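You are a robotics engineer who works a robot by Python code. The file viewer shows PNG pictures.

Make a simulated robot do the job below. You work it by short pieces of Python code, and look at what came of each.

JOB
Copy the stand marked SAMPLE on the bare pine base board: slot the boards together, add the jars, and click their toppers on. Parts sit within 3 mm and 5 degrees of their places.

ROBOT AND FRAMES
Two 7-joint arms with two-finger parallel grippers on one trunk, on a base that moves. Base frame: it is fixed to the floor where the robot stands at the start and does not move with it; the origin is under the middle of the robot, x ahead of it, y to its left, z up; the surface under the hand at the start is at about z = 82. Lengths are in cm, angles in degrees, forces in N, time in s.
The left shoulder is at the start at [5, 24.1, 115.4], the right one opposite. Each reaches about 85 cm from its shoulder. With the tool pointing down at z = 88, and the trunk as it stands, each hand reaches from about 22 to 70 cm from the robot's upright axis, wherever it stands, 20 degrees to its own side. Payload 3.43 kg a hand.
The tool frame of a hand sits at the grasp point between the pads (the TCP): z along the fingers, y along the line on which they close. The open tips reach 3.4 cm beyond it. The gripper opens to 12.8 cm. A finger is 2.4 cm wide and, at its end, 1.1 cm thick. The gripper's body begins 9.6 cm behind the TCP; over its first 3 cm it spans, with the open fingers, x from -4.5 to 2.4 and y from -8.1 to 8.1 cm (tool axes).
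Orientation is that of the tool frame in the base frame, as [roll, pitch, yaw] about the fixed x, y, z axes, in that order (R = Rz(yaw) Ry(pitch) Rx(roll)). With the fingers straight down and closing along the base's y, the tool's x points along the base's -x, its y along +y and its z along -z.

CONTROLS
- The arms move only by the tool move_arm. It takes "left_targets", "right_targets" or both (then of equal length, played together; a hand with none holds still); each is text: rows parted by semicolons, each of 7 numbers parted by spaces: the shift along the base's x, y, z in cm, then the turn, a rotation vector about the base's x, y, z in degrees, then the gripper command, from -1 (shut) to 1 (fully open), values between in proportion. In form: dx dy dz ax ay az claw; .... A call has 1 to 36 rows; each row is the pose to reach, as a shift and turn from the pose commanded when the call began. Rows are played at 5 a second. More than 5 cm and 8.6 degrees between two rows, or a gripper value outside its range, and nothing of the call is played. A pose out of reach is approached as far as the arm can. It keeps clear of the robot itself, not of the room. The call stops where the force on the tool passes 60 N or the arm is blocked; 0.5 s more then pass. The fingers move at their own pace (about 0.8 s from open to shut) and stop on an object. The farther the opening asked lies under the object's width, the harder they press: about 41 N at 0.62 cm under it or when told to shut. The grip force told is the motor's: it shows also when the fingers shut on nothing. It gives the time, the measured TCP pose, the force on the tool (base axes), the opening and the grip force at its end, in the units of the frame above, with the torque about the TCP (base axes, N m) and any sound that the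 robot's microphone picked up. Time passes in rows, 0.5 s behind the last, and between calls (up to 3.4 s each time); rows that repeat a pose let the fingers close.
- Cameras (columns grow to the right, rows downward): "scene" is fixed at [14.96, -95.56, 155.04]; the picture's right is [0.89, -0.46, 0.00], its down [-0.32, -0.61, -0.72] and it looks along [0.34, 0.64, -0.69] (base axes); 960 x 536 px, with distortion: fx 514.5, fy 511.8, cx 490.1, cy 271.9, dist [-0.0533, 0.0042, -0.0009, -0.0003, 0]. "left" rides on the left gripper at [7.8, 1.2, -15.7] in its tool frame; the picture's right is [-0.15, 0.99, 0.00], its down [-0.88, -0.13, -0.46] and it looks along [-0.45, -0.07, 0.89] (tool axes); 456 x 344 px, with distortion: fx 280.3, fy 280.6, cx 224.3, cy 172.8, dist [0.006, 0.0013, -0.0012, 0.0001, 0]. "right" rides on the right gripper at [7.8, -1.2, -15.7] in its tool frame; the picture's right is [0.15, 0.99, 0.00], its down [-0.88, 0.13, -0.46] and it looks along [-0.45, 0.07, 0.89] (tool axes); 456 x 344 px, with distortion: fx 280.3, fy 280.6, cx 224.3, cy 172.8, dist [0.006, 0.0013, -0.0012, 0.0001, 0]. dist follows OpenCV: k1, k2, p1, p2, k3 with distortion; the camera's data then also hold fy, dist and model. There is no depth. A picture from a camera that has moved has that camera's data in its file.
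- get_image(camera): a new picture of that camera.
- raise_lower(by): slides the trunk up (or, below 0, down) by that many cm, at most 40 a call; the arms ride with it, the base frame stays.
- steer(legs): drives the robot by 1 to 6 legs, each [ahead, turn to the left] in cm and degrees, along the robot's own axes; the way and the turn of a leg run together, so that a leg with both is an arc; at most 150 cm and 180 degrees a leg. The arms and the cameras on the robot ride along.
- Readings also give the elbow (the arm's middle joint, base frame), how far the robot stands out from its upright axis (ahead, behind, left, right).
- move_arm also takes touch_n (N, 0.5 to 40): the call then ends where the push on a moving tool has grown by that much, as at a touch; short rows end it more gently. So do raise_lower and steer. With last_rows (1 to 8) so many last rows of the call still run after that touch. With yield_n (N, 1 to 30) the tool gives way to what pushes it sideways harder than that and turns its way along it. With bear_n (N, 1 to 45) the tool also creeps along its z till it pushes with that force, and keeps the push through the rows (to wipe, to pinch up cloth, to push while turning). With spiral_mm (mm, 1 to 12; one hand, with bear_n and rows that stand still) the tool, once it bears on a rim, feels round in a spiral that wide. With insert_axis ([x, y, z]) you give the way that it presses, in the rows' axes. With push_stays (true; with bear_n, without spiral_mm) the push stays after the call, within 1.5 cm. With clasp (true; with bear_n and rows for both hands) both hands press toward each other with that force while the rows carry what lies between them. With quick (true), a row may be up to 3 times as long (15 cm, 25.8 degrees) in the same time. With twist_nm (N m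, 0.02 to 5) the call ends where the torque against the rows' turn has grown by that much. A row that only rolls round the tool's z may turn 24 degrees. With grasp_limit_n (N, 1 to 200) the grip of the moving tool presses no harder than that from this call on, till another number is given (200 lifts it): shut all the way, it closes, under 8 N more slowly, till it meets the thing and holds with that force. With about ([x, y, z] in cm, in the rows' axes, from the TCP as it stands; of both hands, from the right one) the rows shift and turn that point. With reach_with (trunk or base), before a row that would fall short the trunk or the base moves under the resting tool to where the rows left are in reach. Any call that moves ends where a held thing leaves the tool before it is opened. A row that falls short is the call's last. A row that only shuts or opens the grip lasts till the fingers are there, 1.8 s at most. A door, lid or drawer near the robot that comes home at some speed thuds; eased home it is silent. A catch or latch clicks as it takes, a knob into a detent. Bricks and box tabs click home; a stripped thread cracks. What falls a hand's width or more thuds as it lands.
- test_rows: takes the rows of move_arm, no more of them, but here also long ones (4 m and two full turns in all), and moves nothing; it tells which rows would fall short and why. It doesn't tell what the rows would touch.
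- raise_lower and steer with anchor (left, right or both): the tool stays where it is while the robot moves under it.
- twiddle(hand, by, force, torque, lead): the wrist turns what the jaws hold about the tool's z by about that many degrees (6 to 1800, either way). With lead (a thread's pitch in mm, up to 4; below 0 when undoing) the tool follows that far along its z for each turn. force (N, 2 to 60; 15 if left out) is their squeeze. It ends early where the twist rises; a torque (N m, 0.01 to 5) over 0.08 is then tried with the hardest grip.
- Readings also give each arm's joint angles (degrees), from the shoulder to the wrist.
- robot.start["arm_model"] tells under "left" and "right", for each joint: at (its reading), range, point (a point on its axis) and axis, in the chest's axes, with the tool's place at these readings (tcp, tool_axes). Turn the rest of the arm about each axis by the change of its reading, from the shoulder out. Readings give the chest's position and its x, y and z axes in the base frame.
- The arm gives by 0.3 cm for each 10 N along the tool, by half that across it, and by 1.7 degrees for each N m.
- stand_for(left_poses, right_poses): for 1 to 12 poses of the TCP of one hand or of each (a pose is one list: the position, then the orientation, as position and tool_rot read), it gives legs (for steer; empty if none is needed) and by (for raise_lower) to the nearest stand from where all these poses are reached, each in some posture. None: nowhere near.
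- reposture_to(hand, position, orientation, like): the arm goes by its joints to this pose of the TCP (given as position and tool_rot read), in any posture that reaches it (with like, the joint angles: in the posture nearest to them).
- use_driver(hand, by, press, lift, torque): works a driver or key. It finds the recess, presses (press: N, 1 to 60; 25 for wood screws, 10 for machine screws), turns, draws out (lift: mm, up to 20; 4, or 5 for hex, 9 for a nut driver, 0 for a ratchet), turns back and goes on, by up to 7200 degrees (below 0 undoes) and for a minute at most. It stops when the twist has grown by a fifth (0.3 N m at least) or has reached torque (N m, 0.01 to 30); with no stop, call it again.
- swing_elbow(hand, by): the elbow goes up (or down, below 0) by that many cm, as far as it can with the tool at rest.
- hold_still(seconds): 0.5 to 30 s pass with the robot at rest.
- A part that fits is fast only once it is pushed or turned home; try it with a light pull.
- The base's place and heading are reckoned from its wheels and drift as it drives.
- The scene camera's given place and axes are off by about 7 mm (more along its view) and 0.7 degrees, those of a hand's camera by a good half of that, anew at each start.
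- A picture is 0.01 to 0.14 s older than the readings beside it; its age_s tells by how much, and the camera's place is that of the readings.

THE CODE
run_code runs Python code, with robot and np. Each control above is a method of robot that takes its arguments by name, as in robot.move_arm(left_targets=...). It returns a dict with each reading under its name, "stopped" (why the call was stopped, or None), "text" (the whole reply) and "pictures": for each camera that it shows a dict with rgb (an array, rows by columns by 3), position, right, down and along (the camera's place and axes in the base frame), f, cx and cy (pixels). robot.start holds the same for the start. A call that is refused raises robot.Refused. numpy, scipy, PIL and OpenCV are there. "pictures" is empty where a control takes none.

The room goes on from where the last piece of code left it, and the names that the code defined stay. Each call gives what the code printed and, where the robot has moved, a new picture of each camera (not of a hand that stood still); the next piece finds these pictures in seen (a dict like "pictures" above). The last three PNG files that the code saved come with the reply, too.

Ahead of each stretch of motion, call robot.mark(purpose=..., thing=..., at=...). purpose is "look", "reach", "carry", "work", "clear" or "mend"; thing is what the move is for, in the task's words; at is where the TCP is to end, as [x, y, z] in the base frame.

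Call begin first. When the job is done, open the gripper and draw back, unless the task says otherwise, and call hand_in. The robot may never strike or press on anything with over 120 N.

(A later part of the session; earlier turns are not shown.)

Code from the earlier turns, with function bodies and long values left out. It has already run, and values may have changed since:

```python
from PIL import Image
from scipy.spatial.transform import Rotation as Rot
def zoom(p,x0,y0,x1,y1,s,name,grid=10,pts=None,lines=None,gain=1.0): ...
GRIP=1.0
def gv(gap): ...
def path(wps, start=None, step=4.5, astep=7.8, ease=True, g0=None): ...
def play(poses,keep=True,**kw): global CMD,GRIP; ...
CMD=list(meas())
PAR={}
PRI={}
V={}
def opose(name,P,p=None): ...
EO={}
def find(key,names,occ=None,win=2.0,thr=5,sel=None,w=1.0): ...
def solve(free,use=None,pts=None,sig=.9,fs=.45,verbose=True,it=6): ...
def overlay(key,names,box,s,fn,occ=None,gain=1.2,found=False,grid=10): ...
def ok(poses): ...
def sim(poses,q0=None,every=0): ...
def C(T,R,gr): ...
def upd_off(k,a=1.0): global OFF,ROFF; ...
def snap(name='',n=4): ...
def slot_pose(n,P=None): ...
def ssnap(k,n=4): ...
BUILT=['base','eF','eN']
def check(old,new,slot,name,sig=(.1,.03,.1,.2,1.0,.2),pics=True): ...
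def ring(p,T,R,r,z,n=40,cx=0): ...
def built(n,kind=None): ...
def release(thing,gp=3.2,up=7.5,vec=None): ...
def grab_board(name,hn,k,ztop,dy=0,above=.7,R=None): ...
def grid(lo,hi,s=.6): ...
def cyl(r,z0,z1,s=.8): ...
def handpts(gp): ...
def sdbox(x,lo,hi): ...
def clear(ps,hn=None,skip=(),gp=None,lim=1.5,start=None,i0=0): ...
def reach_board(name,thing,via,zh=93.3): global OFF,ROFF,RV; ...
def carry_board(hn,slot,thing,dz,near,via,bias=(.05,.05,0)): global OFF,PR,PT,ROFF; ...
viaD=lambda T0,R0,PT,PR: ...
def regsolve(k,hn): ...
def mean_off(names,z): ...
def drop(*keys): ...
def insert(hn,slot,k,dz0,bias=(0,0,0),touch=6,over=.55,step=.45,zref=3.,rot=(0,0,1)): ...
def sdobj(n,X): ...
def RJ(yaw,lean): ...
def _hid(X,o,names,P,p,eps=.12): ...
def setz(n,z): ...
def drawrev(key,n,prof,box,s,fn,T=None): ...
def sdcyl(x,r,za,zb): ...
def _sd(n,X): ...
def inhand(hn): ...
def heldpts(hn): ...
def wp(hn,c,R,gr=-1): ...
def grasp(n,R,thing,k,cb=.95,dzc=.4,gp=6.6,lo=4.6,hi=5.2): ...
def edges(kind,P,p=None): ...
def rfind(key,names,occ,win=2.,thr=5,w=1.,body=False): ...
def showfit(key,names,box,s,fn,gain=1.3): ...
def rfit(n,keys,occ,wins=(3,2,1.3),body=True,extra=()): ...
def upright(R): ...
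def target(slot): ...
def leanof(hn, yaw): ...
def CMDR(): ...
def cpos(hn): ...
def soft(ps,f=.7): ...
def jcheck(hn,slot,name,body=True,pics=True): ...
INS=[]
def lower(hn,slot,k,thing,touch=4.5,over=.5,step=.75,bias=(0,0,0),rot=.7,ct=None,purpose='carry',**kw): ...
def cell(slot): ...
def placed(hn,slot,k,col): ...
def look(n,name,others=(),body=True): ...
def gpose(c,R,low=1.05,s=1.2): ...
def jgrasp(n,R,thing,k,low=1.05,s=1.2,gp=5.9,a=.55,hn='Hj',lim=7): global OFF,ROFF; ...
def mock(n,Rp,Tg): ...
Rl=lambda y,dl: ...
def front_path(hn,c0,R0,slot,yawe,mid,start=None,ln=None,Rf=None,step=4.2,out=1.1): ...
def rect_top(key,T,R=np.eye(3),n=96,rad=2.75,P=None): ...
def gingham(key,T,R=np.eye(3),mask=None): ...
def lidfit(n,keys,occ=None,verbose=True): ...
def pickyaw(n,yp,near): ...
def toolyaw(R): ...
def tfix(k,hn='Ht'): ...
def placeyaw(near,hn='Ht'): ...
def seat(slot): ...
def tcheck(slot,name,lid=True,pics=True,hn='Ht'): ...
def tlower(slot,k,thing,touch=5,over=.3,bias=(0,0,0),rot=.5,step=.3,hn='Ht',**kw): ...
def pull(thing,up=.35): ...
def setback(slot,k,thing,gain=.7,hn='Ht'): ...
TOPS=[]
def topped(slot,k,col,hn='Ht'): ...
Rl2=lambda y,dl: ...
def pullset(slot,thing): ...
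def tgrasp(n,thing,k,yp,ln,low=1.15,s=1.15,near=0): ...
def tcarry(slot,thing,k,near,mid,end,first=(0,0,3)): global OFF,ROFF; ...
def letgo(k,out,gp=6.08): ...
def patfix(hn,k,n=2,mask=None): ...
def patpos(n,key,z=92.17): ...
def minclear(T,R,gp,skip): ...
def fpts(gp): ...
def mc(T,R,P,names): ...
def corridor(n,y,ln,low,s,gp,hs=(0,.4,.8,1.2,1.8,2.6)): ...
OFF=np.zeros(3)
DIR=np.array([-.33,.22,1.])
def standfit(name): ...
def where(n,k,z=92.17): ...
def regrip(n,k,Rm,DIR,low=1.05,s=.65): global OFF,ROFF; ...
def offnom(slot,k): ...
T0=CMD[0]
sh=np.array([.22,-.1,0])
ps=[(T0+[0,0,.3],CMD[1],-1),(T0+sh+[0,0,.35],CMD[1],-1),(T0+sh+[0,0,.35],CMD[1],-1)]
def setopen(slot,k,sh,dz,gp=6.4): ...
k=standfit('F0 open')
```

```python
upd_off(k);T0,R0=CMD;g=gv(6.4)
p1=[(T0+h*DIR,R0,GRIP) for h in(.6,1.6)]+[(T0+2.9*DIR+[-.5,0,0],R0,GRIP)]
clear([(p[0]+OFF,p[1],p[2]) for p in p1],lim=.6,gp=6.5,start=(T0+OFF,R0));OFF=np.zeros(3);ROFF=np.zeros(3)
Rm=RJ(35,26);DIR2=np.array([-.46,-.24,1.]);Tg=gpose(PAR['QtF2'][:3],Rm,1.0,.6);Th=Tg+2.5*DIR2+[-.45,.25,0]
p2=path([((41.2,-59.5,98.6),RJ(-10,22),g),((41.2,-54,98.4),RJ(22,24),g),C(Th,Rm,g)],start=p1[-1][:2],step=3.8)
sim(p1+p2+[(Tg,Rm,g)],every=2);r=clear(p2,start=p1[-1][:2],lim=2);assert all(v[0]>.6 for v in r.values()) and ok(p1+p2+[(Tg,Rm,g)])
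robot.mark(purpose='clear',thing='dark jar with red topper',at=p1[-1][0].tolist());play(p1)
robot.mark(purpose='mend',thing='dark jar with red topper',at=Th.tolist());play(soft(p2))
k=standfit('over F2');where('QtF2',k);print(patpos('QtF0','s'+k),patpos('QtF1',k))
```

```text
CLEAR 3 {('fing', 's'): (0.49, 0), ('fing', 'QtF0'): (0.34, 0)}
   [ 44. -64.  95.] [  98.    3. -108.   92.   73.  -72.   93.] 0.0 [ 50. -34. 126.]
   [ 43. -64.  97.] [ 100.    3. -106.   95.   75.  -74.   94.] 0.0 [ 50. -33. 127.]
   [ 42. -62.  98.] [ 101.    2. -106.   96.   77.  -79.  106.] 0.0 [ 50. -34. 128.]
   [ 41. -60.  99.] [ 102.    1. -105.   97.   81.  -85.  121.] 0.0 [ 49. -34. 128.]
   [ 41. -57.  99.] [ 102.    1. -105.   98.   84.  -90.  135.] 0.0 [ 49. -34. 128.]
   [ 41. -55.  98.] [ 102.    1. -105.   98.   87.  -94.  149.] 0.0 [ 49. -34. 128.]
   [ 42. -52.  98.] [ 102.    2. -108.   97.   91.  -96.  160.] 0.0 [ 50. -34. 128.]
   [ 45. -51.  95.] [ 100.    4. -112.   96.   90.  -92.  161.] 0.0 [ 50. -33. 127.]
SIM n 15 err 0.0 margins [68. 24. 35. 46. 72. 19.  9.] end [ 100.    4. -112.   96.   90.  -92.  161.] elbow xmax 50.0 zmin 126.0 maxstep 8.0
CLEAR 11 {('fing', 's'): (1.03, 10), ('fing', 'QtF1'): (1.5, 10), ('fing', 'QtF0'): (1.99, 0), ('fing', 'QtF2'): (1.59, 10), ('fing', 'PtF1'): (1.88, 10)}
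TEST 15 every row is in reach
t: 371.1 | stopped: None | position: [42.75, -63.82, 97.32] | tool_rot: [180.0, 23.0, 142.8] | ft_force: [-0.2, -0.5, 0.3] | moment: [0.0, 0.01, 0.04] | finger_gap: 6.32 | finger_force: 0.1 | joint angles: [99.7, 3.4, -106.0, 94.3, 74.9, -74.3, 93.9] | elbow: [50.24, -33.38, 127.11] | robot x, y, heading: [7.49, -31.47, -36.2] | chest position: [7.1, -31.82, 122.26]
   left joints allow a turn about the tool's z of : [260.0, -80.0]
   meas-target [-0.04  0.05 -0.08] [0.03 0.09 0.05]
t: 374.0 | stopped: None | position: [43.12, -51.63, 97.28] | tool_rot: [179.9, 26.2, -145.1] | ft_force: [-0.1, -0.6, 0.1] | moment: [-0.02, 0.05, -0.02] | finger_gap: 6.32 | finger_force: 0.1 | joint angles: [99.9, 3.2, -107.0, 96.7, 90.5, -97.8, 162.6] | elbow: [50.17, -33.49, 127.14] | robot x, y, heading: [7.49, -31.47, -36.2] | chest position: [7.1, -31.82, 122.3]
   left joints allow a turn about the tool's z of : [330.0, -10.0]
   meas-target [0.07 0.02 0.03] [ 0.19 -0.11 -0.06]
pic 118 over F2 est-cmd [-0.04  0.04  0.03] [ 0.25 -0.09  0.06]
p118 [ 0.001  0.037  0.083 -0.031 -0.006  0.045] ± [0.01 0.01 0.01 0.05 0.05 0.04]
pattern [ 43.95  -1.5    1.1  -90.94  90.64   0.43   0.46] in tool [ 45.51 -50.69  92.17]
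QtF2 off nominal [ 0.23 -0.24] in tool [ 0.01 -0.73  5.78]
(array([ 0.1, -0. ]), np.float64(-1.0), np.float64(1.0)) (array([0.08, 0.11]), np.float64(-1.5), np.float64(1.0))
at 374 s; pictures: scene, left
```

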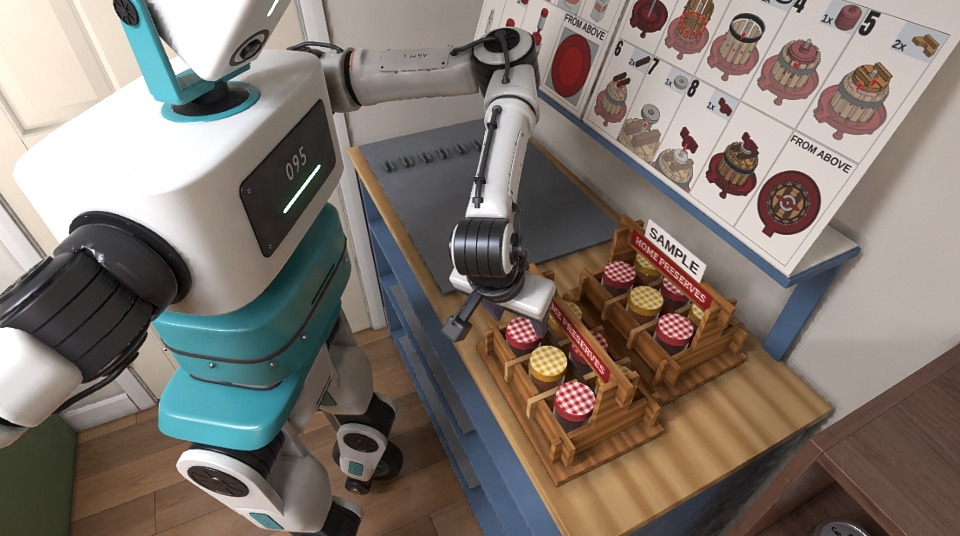

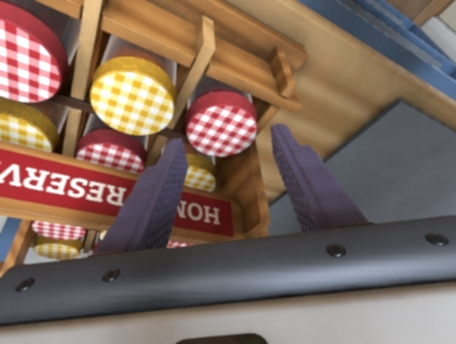

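```python
n='QtF2';q=PAR[n].copy();ims=[]
for dx in(0,-.55):
    PAR[n][:]=q;PAR[n][0]+=dx
    overlay(k,[n],(175,80,270,170),6,'t1.png',occ=[n],grid=0);overlay('s111',[n],(495,305,552,359),10,'t2.png',occ=[n],grid=0)
    ims.append(np.hstack([np.array(Image.open('t1.png')),np.array(Image.open('t2.png'))]))
PAR[n][:]=q
import os;os.remove('t1.png');os.remove('t2.png')
Image.fromarray(np.vstack(ims)).save('a.png')
```

```text
at 374 s; pictures: a.png
```

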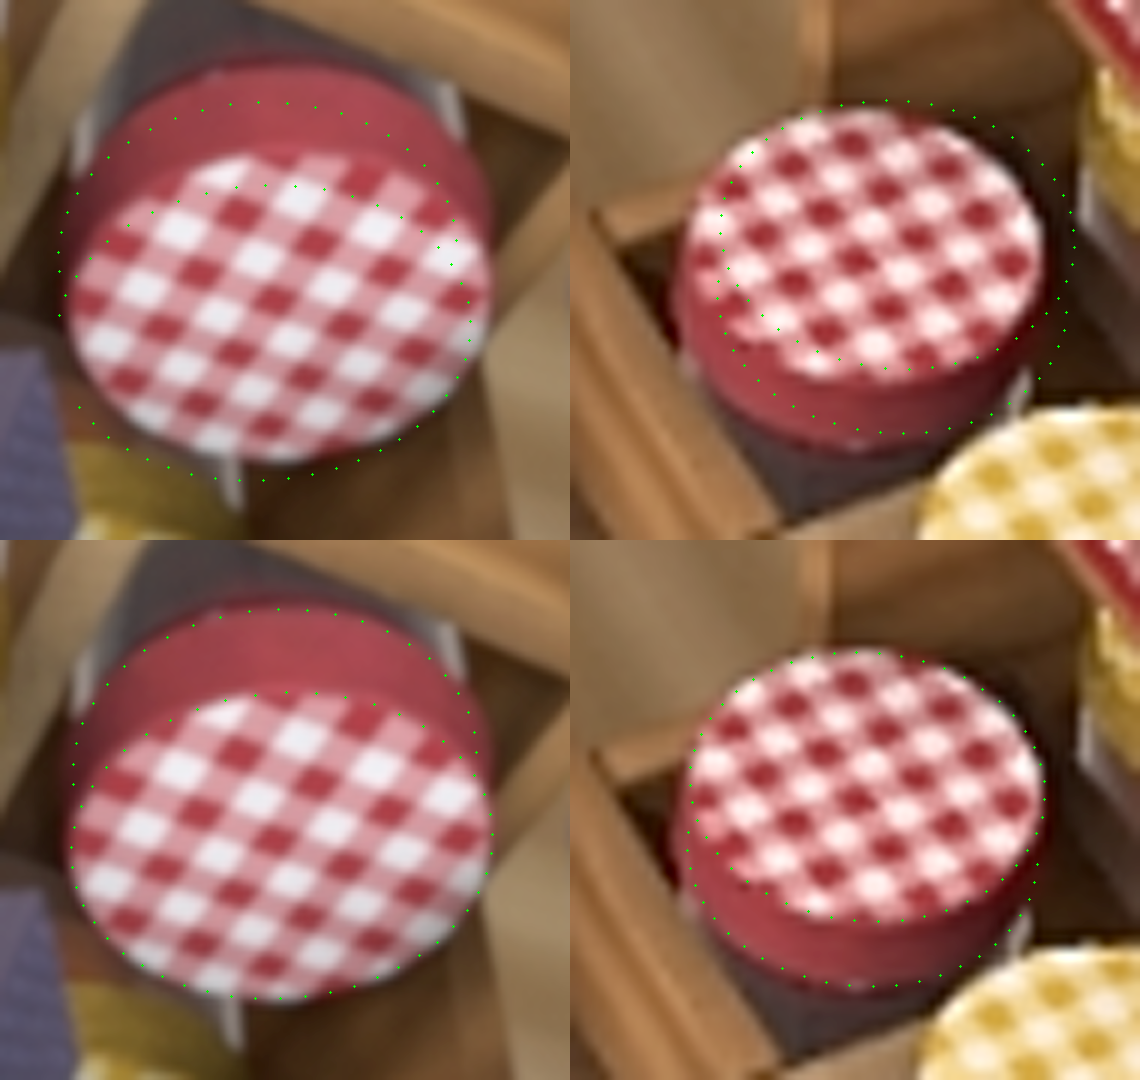

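```python
PAR[n][0]-=.55;where('QtF2',k)
keys=['111','112','117','118'];keys+=['s'+q for q in keys]
old={b:PAR['A'+b].copy() for b in BUILT[1:]}
for b in BUILT[1:]: PRI['A'+b]=(np.zeros(6),np.array([.2,.2,.1,.7,.5,.5]))
solve(['A'+b for b in BUILT[1:]]+['p'+q for q in keys[:4]],use=[u for u in EO if u[0] in keys and u[1] in BUILT],it=4)
for b in BUILT[1:]:
    T,R=opose(b,PAR);T0,R0=slot_pose(b);print(b,(T+R[:,2]*4-T0-R0[:,2]*4).round(2),Rot.from_matrix(R@R0.T).as_rotvec(degrees=True).round(1))
where('QtF2',k)
PAR['QtF1'][:2]=slot_pose('tF1')[0][:2]+[.05,.11];PAR['QtF0'][:2]=slot_pose('tF0')[0][:2]+[.11,-.03]
for y,ln in((35,26),(37,24),(38,22)): print(y,ln,corridor('F2',y,ln,1.0,.6,6.35))
```

```text
pattern [47.51 -2.    1.1  89.95 90.02  0.48  0.48] in tool [ 44.96 -50.68  92.17]
QtF2 off nominal [-0.31 -0.23] in tool [ 0.4  -0.4   5.59]
n 6068 median|r| 0.149
eF [0.06 0.04 0.05] [ 0.1  0.  -0. ]
eN [ 0.07 -0.01  0.09] [0.  0.  0.1]
rB [ 0.12 -0.02 -0.07] [ 0.1  0.5 -0.1]
rF [ 0.04  0.01 -0.02] [-0.1  0.1  0.1]
dF [ 0.09 -0.04 -0.06] [ 0.3 -0.1  0.1]
dN [ 0.09 -0.03 -0.08] [ 0.1 -0.1  0.1]
k [ 0.12 -0.04 -0.03] [ 0.1 -0.1  0.2]
s [0.03 0.08 0.01] [0.  0.2 0.1]
pattern [47.51 -2.    1.1  90.   90.02  0.48  0.48] in tool [ 44.93 -50.66  92.17]
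QtF2 off nominal [-0.34 -0.22] in tool [ 0.41 -0.4   5.57]
35 26 [(0, [0.0, 0.0], 0.26), (0.4, [-0.06, -0.04], 0.33), (0.8, [-0.22, -0.16], 0.35), (1.2, [-0.24, -0.17], 0.49), (1.8, [-0.53, -0.11], 0.8), (2.6, [-0.85, -0.1], 0.8)]
37 24 [(0, [0.0, 0.0], 0.33), (0.4, [-0.04, -0.03], 0.33), (0.8, [-0.32, -0.24], 0.36), (1.2, [-0.32, -0.24], 0.51), (1.8, [-0.66, -0.25], 0.8), (2.6, [-0.94, -0.25], 0.8)]
38 22 [(0, [0.0, 0.0], 0.33), (0.4, [-0.02, -0.01], 0.33), (0.8, [-0.37, -0.29], 0.36), (1.2, [-0.36, -0.28], 0.51), (1.8, [-0.76, -0.27], 0.8), (2.6, [-1.01, -0.26], 0.8)]
at 374 s; pictures: none, as the robot has not moved
```

```python
q=PAR['QtF2'].copy();PAR['QtF2'][:2]=slot_pose('tF2')[0][:2]+[.06,-.02];print('after the shift',corridor('F2',37,26,1.0,.6,6.3));PAR['QtF2'][:]=q
Rm=RJ(37,26);DIR2=np.array([-.36,-.24,1.])
k=regrip('QtF2',k,Rm,DIR2,low=1.02,s=.6)
```

```text
after the shift [(0, [0.0, 0.0], 0.3), (0.4, [-0.04, -0.03], 0.3), (0.8, [-0.59, -0.45], 0.39), (1.2, [-0.59, -0.45], 0.57), (1.8, [-1.02, -0.43], 0.8), (2.6, [-1.33, -0.43], 0.8)]
CLEAR 5 {('fing', 'QtF1'): (0.4, 4), ('fing', 'QtF2'): (0.38, 3)}
t: 375.5 | stopped: None | position: [44.15, -51.15, 94.65] | tool_rot: [-180.0, 26.0, -143.2] | ft_force: [0.0, 0.2, -1.3] | moment: [0.02, -0.01, 0.0] | finger_gap: 6.32 | finger_force: 0.2 | joint angles: [97.0, 4.1, -109.2, 95.4, 87.9, -95.7, 163.1] | elbow: [50.74, -33.26, 125.51] | robot x, y, heading: [7.49, -31.47, -36.2] | chest position: [7.11, -31.82, 122.3]
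   left joints allow a turn about the tool's z of : [330.0, -10.0]
   meas-target [-0.02  0.2  -0.01] [ 0.16 -0.06 -0.13]
pic 119 around QtF2 est-cmd [-0.05  0.11 -0.02] [ 0.22  0.01 -0.1 ]
p119 [-0.027  0.004  0.089 -0.027  0.004  0.032] ± [0.01 0.01 0.01 0.05 0.05 0.03]
pattern [47.3  -2.    1.12 89.9  90.09  0.44  0.47] in tool [ 44.95 -50.65  92.17]
QtF2 off nominal [-0.33 -0.2 ] in tool [ 0.18 -0.05  2.75]
across -0.05
t: 376.7 | stopped: None | position: [44.18, -51.17, 94.63] | tool_rot: [180.0, 26.0, -143.1] | ft_force: [0.1, -1.1, 0.8] | moment: [-0.01, -0.01, -0.02] | finger_gap: 5.72 | finger_force: 5.8 | joint angles: [97.0, 4.1, -109.2, 95.4, 87.8, -95.6, 163.1] | elbow: [50.74, -33.26, 125.51] | robot x, y, heading: [7.49, -31.47, -36.2] | chest position: [7.11, -31.83, 122.3]
   left_mean force : [0.01, -0.14, 0.19]
   right_mean force : [0.05, -0.18, -0.33]
   left joints allow a turn about the tool's z of : [330.0, -10.0]
   meas-target [ 0.01  0.18 -0.03] [ 0.16 -0.06 -0.03]
pic 120 closed on QtF2 est-cmd [-0.03  0.08 -0.03] [ 0.17 -0.   -0.08]
p120 [-0.015  0.017  0.066 -0.016  0.001  0.009] ± [0.01 0.01 0.01 0.05 0.05 0.03]
pattern [45.12 -2.    1.1  89.99 90.01  0.43  0.46] in tool [ 44.94 -50.65  92.17]
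QtF2 off nominal [-0.34 -0.2 ] in tool [ 0.18 -0.    2.71]
at 377 s; pictures: scene, left
```

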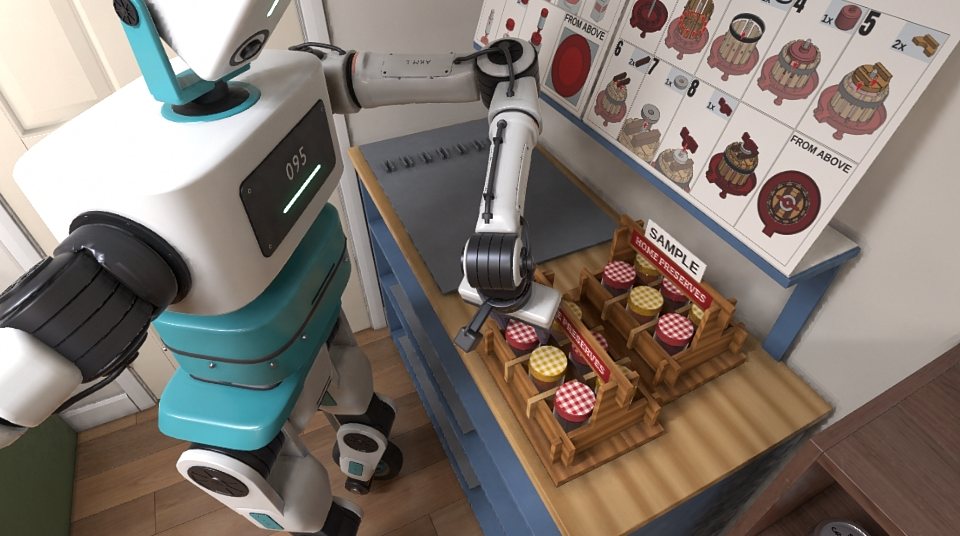

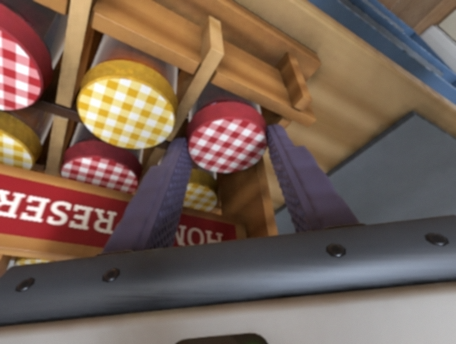

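```python
T0=CMD[0];sh=np.array([.33,.18,0])
ps=[(T0+sh*.15+[0,0,.3],CMD[1],-1),(T0+sh+[0,0,.35],CMD[1],-1),(T0+sh+[0,0,.35],CMD[1],-1)]
robot.mark(purpose='mend',thing='dark jar with red topper',at=ps[-1][0].tolist());o=play(ps,grasp_limit_n=25)
k=standfit('F2 lifted');patfix('Ht',k,n=1);e=offnom('tF2',k)
```

```text
t: 377.5 | stopped: None | position: [44.47, -51.14, 94.97] | tool_rot: [180.0, 25.9, -143.2] | ft_force: [0.3, 0.0, -3.1] | moment: [-0.04, 0.03, 0.02] | finger_gap: 5.67 | finger_force: 21.9 | joint angles: [97.4, 4.8, -109.0, 95.7, 87.9, -95.8, 162.6] | elbow: [50.72, -32.68, 126.01] | robot x, y, heading: [7.49, -31.47, -36.2] | chest position: [7.12, -31.83, 122.29]
   left joints allow a turn about the tool's z of : [330.0, -10.0]
   meas-target [-0.03  0.03 -0.04] [ 0.1   0.02 -0.13]
pic 121 F2 lifted est-cmd [-0.03  0.05 -0.05] [ 0.11  0.04 -0.1 ]
p121 [ 0.018  0.022  0.067 -0.034  0.014  0.03 ] ± [0.01 0.01 0.01 0.05 0.05 0.03]
pattern [45.29 -2.    1.1  89.79 90.32  0.42  0.45] in tool [0.184 0.    2.71 ]
tF2 top [ 0.02 -0.04  0.32] foot [ 0.01 -0.05]
at 378 s; pictures: scene, left
```

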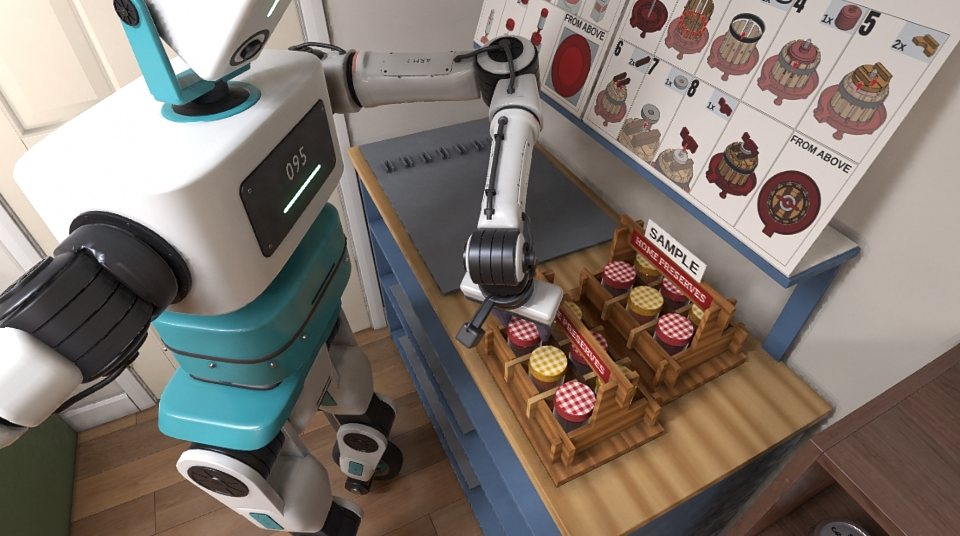

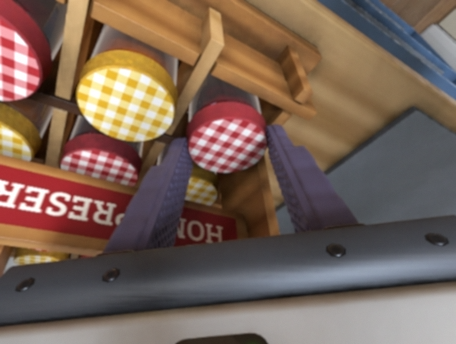

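```python
def setopen(slot,k,sh,dz,gp=6.4):
    T0=CMD[0]+np.array(sh);ps=[(T0-[0,0,z],CMD[1],-1) for z in(.15,dz-.1,dz)]
    robot.mark(purpose='mend',thing='dark jar with red topper',at=ps[-1][0].tolist());o=play(ps)
    k=standfit(slot+' set');patfix('Ht',k,n=1);e=offnom(slot,k)
    if np.hypot(e[0]-.03,e[1]+.02)>.14 or o['left_ft_force'][2]<-1.5: print('look again');return k,False
    robot.mark(purpose='clear',thing='dark jar with red topper',at=CMD[0].tolist());play([(CMD[0],CMD[1],gv(gp))])
    topped(slot,k,'r');k=standfit(slot+' open');where('Q'+slot,k);return k,True
k,good=setopen('tF2',k,(.02,.05,0),.43,gp=6.2)
```

```text
t: 378.3 | stopped: None | position: [44.51, -51.05, 94.69] | tool_rot: [180.0, 25.9, -143.2] | ft_force: [0.4, 0.4, -1.6] | moment: [-0.04, -0.04, -0.01] | finger_gap: 5.67 | finger_force: 21.8 | joint angles: [97.0, 4.7, -109.2, 95.7, 87.6, -95.6, 162.8] | elbow: [50.79, -32.82, 125.75] | robot x, y, heading: [7.49, -31.47, -36.2] | chest position: [7.12, -31.83, 122.3]
   left joints allow a turn about the tool's z of : [330.0, -10.0]
   meas-target [-0.01  0.07  0.11] [ 0.1   0.02 -0.13]
pic 122 tF2 set est-cmd [-0.09  0.01  0.06] [ 0.14  0.05 -0.1 ]
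p122 [ 0.045  0.051  0.088 -0.005  0.006  0.036] ± [0.01 0.01 0.01 0.05 0.05 0.03]
pattern [46.02 -2.    1.1  89.59 89.93  0.43  0.45] in tool [0.185 0.001 2.709]
tF2 top [ 0.01 -0.    0.03] foot [ 0. -0.]
look again
at 378 s; pictures: scene, left
```

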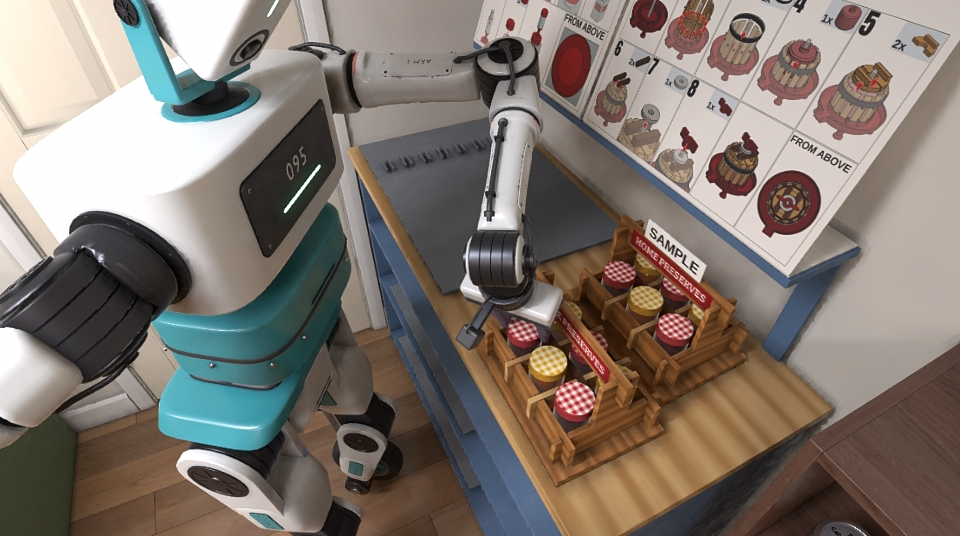

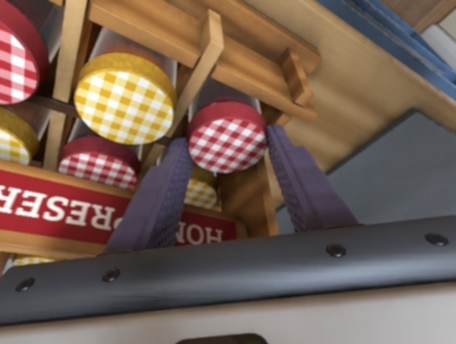

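```python
robot.mark(purpose='clear',thing='dark jar with red topper',at=CMD[0].tolist());play([(CMD[0],CMD[1],gv(6.2))])
topped('tF2',k,'r');k=standfit('F2 open');where('QtF2',k)
upd_off(k);T0,R0=CMD;D=np.array([-.5,-.33,1.])
p1=[(T0+h*D,R0,GRIP) for h in(.6,1.4)]+[(T0+2.8*D+[-.6,.2,0],R0,GRIP)]
clear([(p[0]+OFF,p[1],p[2]) for p in p1],lim=.8,gp=last['left_finger_gap'],start=(T0+OFF,R0));OFF=np.zeros(3);ROFF=np.zeros(3)
p2=path([((40,-47.5,99.8),RJ(26,18),gv(6.4)),((42.5,-38.5,101),RJ(16,5),gv(8)),((52,-29,103),RJ(8,-2),gv(11.5)),((57,-20,104),RJ(4,-3),1)],start=p1[-1][:2])
sim(p1+p2);r=clear(p2,start=p1[-1][:2],lim=3);print(ok(p1+p2))
```

```text
t: 379.0 | stopped: None | position: [44.51, -51.05, 94.69] | tool_rot: [-180.0, 26.0, -143.0] | ft_force: [-0.3, 0.8, 0.1] | moment: [0.01, 0.02, 0.0] | finger_gap: 6.17 | finger_force: 0.1 | joint angles: [97.0, 4.7, -109.3, 95.6, 87.6, -95.6, 162.8] | elbow: [50.79, -32.82, 125.75] | robot x, y, heading: [7.49, -31.47, -36.2] | chest position: [7.11, -31.82, 122.3]
   left_mean force : [-0.06, -0.22, -0.64]
   right_mean force : [-0.33, 0.16, -0.12]
   left joints allow a turn about the tool's z of : [330.0, -10.0]
   meas-target [-0.01  0.07  0.11] [ 0.16 -0.06  0.07]
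tF2 off nominal [ 0.01 -0.    0.03] [ 0. -0.]
pic 123 F2 open est-cmd [-0.06  0.02  0.06] [ 0.18 -0.02 -0.01]
p123 [-0.004  0.05   0.062 -0.011 -0.    -0.016] ± [0.01 0.01 0.01 0.05 0.05 0.03]
pattern [45.32 -2.    1.12 90.05 90.01  0.44  0.47] in tool [ 45.28 -50.44  92.17]
QtF2 off nominal [-0.  0.] in tool [ 0.18 -0.01  2.72]
CLEAR 3 {('fing', 's'): (0.65, 0), ('fing', 'PtF2'): (0.54, 0), ('fing', 'QtF1'): (0.62, 1), ('fing', 'QtF2'): (0.25, 0)}
SIM n 14 err 0.0 margins [59. 25. 38. 11. 64. 17.  8.] end [ 111.   87. -101.  121.   99.  -98.   75.] elbow xmax 56.0 zmin 123.0 maxstep 13.0
CLEAR 11 {('fing', 's'): (1.78, 0), ('fing', 'PtF1'): (2.28, 0), ('fing', 'PtF2'): (2.53, 0), ('fing', 'QtF1'): (1.88, 0), ('fing', 'QtF2'): (2.03, 0), ('fing', 'eN'): (1.75, 3)}
TEST 14 every row is in reach
True
at 379 s; pictures: scene, left
```

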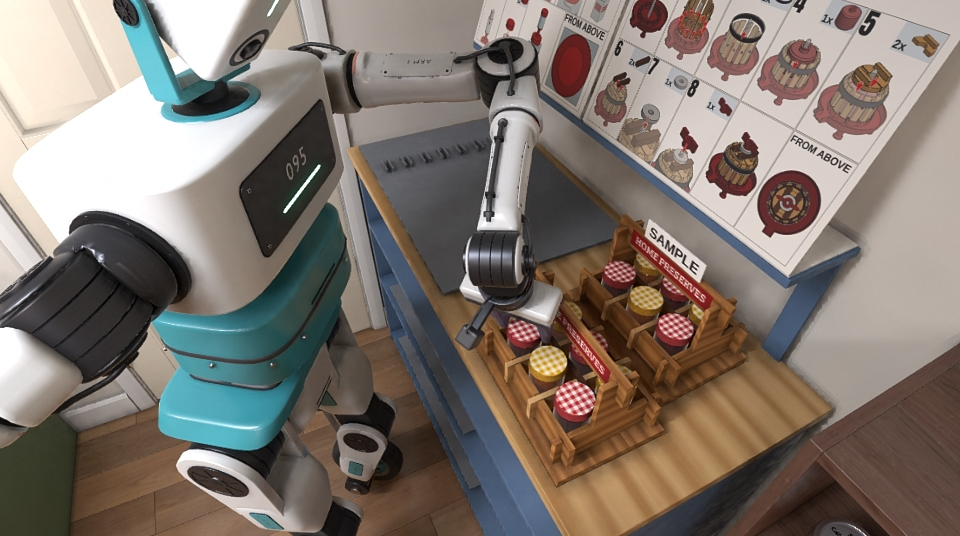

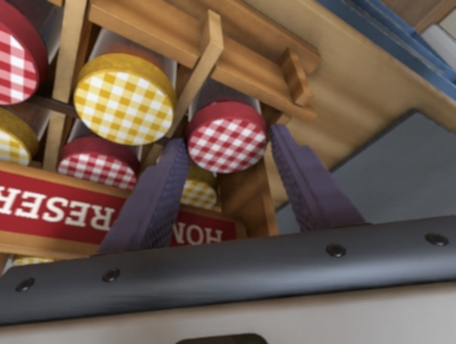

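```python
robot.mark(purpose='clear',thing='dark jar with red topper',at=p1[-1][0].tolist());play(p1)
k=standfit('backed out')
for n in('QtF2','QtF1'): where(n,k)
for n in TOPS: PAR[n][:3]=np.r_[slot_pose(n[1:])[0][:2],92.17];PAR['P'+n[1:]][:2]=PAR[n][:2]
for n in('QtF0','QtF1','QtF2'): print(n,patpos(n,k),patpos(n,'s'+k))
overlay('111',['QtB0','QtB1','QtB2'],(90,40,340,150),5,'a.png',occ=BUILT+INS,grid=0)
overlay(k,TOPS,(0,30,290,200),4,'b.png',occ=BUILT+INS,grid=0)
```

```text
t: 380.1 | stopped: None | position: [42.47, -51.81, 97.45] | tool_rot: [-179.9, 26.0, -143.0] | ft_force: [0.0, 0.2, 1.2] | moment: [0.01, 0.01, 0.0] | finger_gap: 6.17 | finger_force: 0.0 | joint angles: [99.2, 2.5, -106.7, 96.0, 90.7, -98.0, 164.5] | elbow: [49.97, -33.9, 127.21] | robot x, y, heading: [7.49, -31.47, -36.2] | chest position: [7.14, -31.75, 122.86]
   left joints allow a turn about the tool's z of : [330.0, -10.0]
   meas-target [-0.05  0.04  0.07] [ 0.09 -0.11  0.03]
pic 124 backed out est-cmd [-0.05  0.11  0.11] [ 0.08 -0.07 -0.05]
p124 [-0.019  0.005  0.052 -0.016  0.001 -0.012] ± [0.01 0.01 0.01 0.05 0.05 0.04]
pattern [46.12 -2.    1.1  90.03 89.93  0.45  0.47] in tool [ 45.26 -50.46  92.17]
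QtF2 off nominal [-0.02 -0.01] in tool [-0.36 -0.66  6.15]
pattern [ 51.2   -1.5    1.1  -90.02  89.94   0.46   0.52] in tool [ 45.15 -57.6   92.17]
QtF1 off nominal [0.06 0.13] in tool [ 3.57 -6.3   4.24]
QtF0 None (array([ 0.1, -0. ]), np.float64(-1.0), np.float64(1.0))
QtF1 (array([0.06, 0.13]), np.float64(-1.5), np.float64(1.0)) (array([0.03, 0.14]), np.float64(-1.5), np.float64(1.0))
QtF2 (array([-0.02, -0.01]), np.float64(-2.0), np.float64(1.0)) None
at 380 s; pictures: scene, left, a.png, b.png
```

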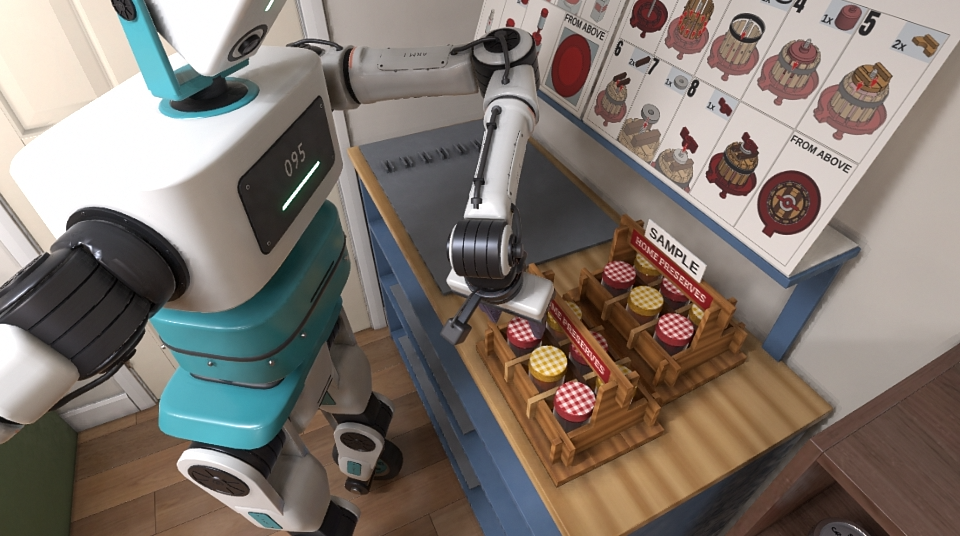

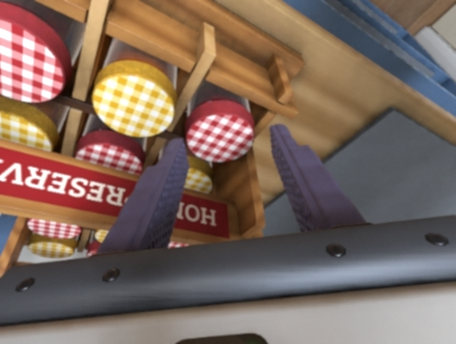

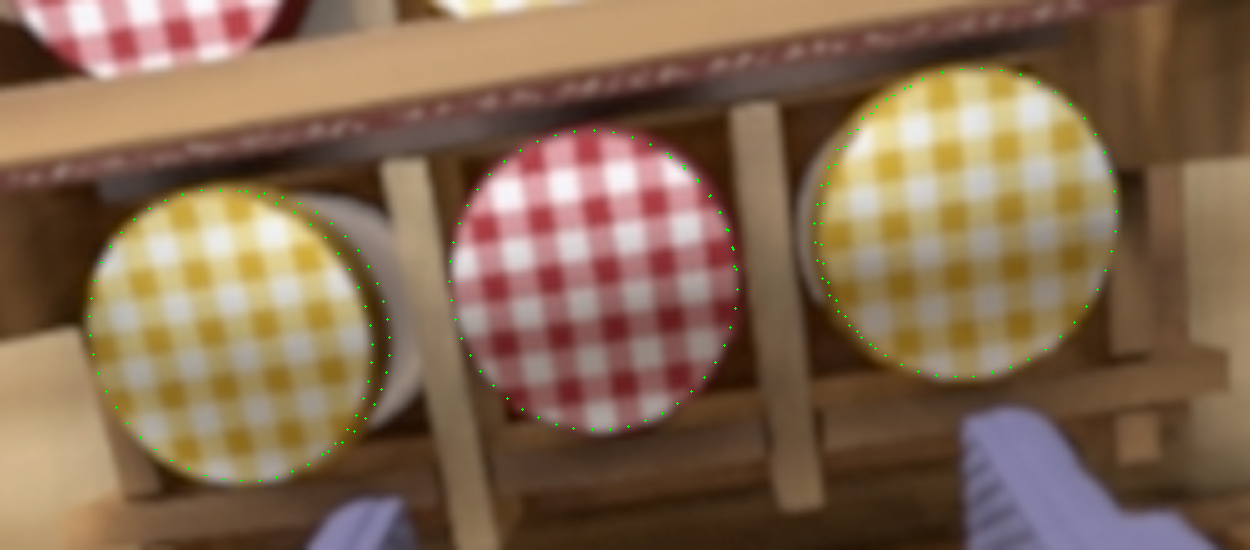

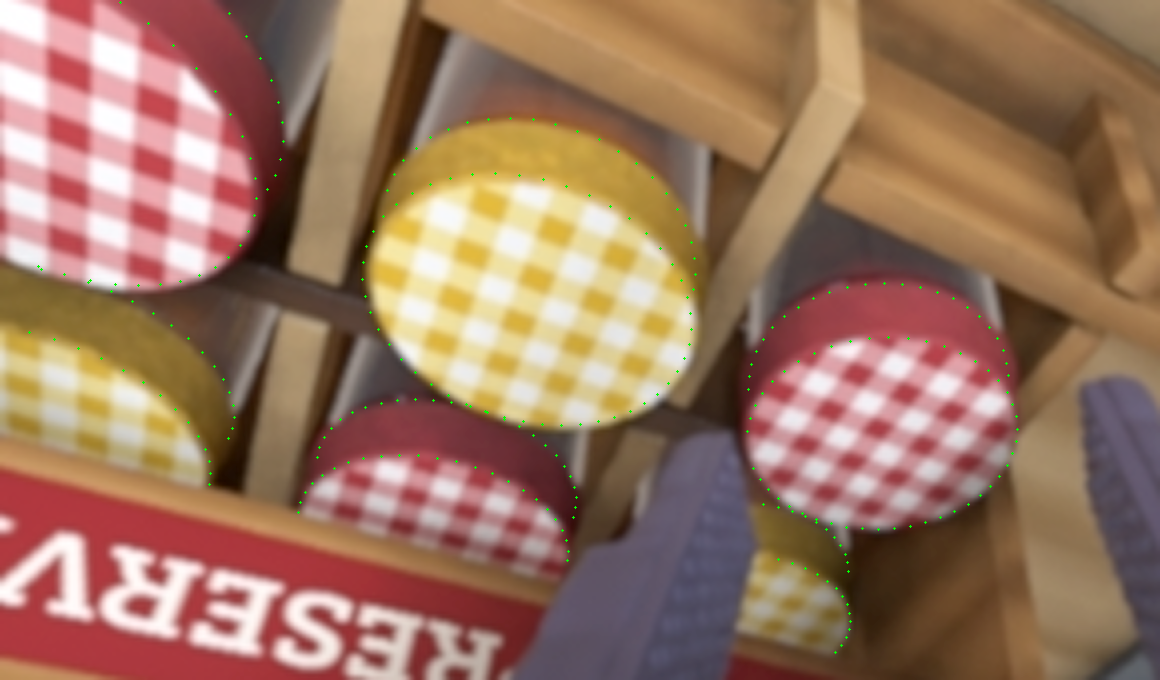

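```python
p2=path([((39.8,-47.5,99.8),RJ(26,17),gv(6.2)),((42.3,-38,101),RJ(16,4),gv(7.5)),((52,-29,103),RJ(8,-2),gv(11.5)),((57,-20,104),RJ(4,-3),1)])
sim(p2);r=clear(p2,lim=3);assert all(v[0]>1.4 for v in r.values()) and ok(p2)
robot.mark(purpose='clear',thing='finished stand',at=p2[-1][0].tolist());play(p2,grasp_limit_n=200)
k=snap('end');sk=ssnap(k,n=8)
for n in('QtF0','QtF1','QtF2'): print(n,patpos(n,sk))
for win in(2,1.2): find(sk,BUILT,occ=BUILT+INS,win=win)
solve(['A'+b for b in BUILT[1:]],use=[u for u in EO if u[0] in(sk,'123','124','111') and u[1] in BUILT],it=4)
for b in BUILT[1:]:
    T,R=opose(b,PAR);T0,R0=slot_pose(b);print(b,(T+R[:,2]*4-T0-R0[:,2]*4).round(2),Rot.from_matrix(R@R0.T).as_rotvec(degrees=True).round(1))
zoom(V[sk],465,205,765,500,4,'a.png',grid=0,gain=1.25)
```

```text
SIM n 11 err 0.0 margins [61. 27. 42. 10. 64. 16.  8.] end [109.  87. -99. 121.  99. -99.  75.] elbow xmax 56.0 zmin 123.0 maxstep 13.0
CLEAR 11 {('fing', 's'): (1.82, 0), ('fing', 'PtF1'): (2.29, 0), ('fing', 'PtF2'): (2.52, 0), ('fing', 'QtF1'): (1.88, 0), ('fing', 'QtF2'): (2.02, 0), ('fing', 'eN'): (2.15, 3)}
TEST 11 every row is in reach
t: 382.8 | stopped: None | position: [56.93, -19.91, 103.87] | tool_rot: [-179.8, -3.0, -175.8] | ft_force: [0.1, -0.5, -0.3] | moment: [0.02, -0.04, -0.01] | finger_gap: 12.57 | finger_force: 0.1 | joint angles: [102.0, 87.1, -92.3, 121.2, 98.7, -98.6, 75.1] | elbow: [46.63, 7.83, 122.83] | robot x, y, heading: [7.49, -31.47, -36.2] | chest position: [7.24, -31.7, 122.53]
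   left joints allow a turn about the tool's z of : [240.0, -90.0]
   meas-target [-0.07  0.09 -0.13] [-0.2  -0.01  0.21]
pic 125 end est-cmd [-0.06  0.14 -0.09] [-0.2   0.07  0.11]
QtF0 (array([ 0.1, -0. ]), np.float64(-1.0), np.float64(1.0))
QtF1 (array([0.03, 0.14]), np.float64(-1.5), np.float64(1.0))
QtF2 (array([-0.04, -0.  ]), np.float64(-2.0), np.float64(1.0))
n 3483 median|r| 0.15
eF [0.08 0.05 0.04] [ 0.1  0.1 -0. ]
eN [0.08 0.   0.09] [0. 0. 0.]
rB [ 0.12 -0.02 -0.04] [ 0.1  0.4 -0.1]
rF [ 0.04 -0.   -0.01] [-0.3  0.2  0. ]
dF [ 0.07 -0.04 -0.07] [ 0.3 -0.1  0.1]
dN [ 0.06 -0.05 -0.05] [-0.   0.   0.1]
k [ 0.13 -0.04 -0.04] [ 0.  -0.2  0.2]
s [0.07 0.07 0.01] [-0.   0.   0.1]
at 383 s; pictures: scene, left, a.png
```

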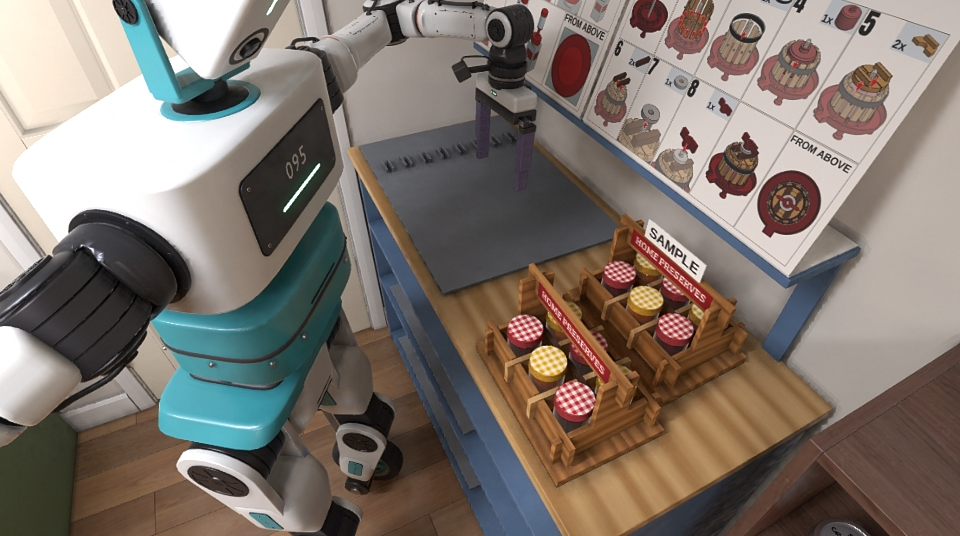

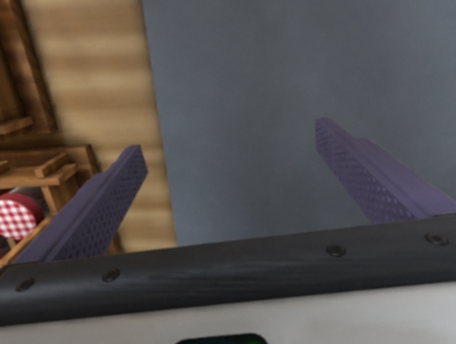

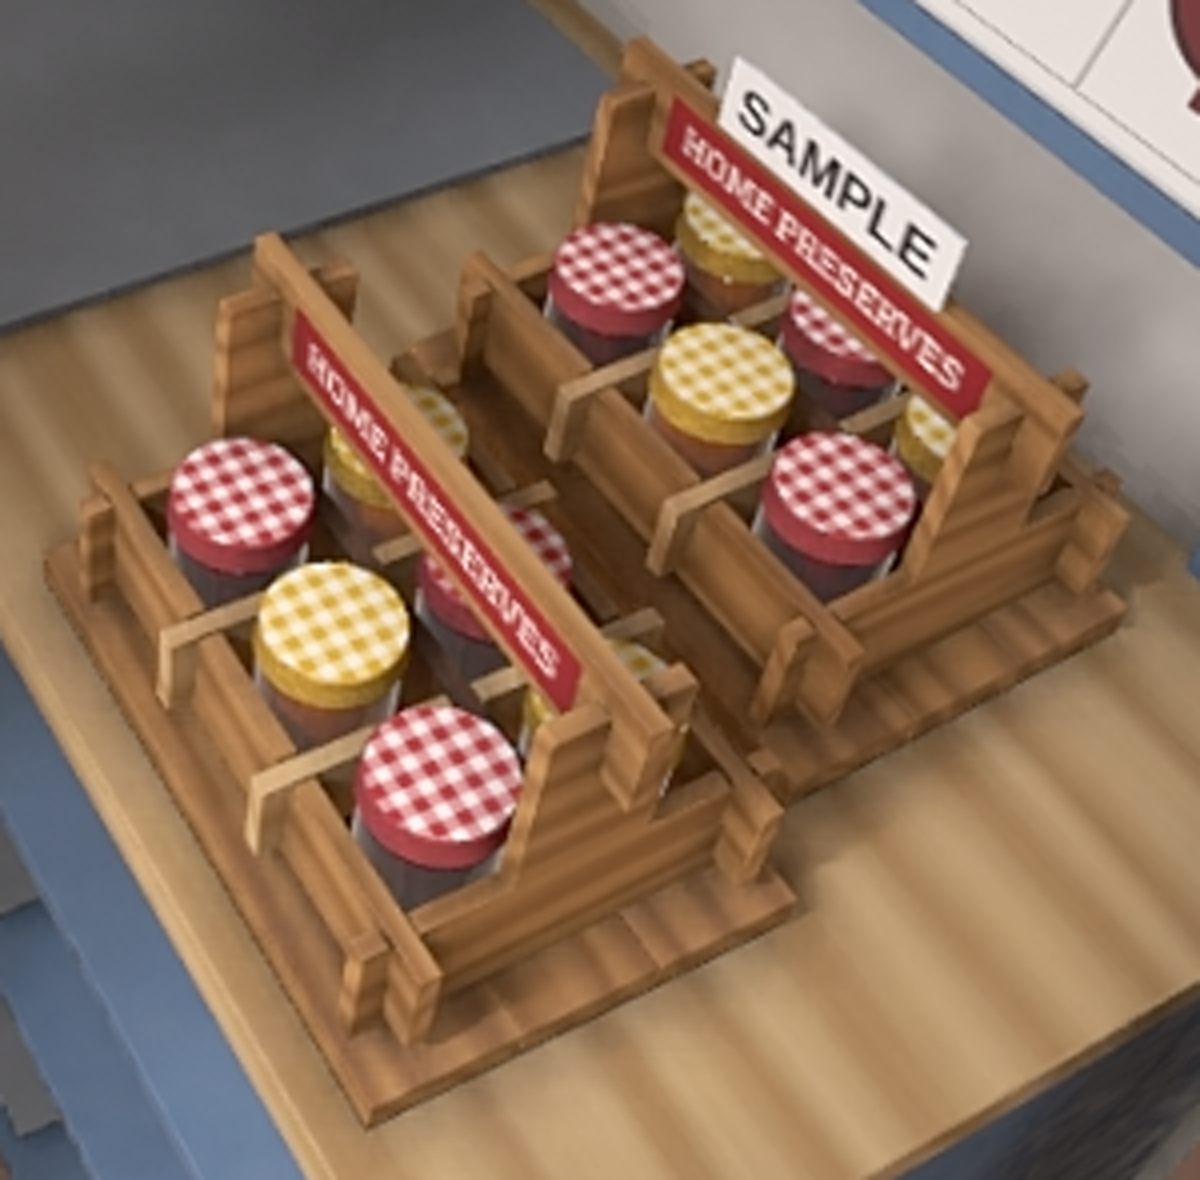

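Request:
hand_in()

```text
Handed in.
```

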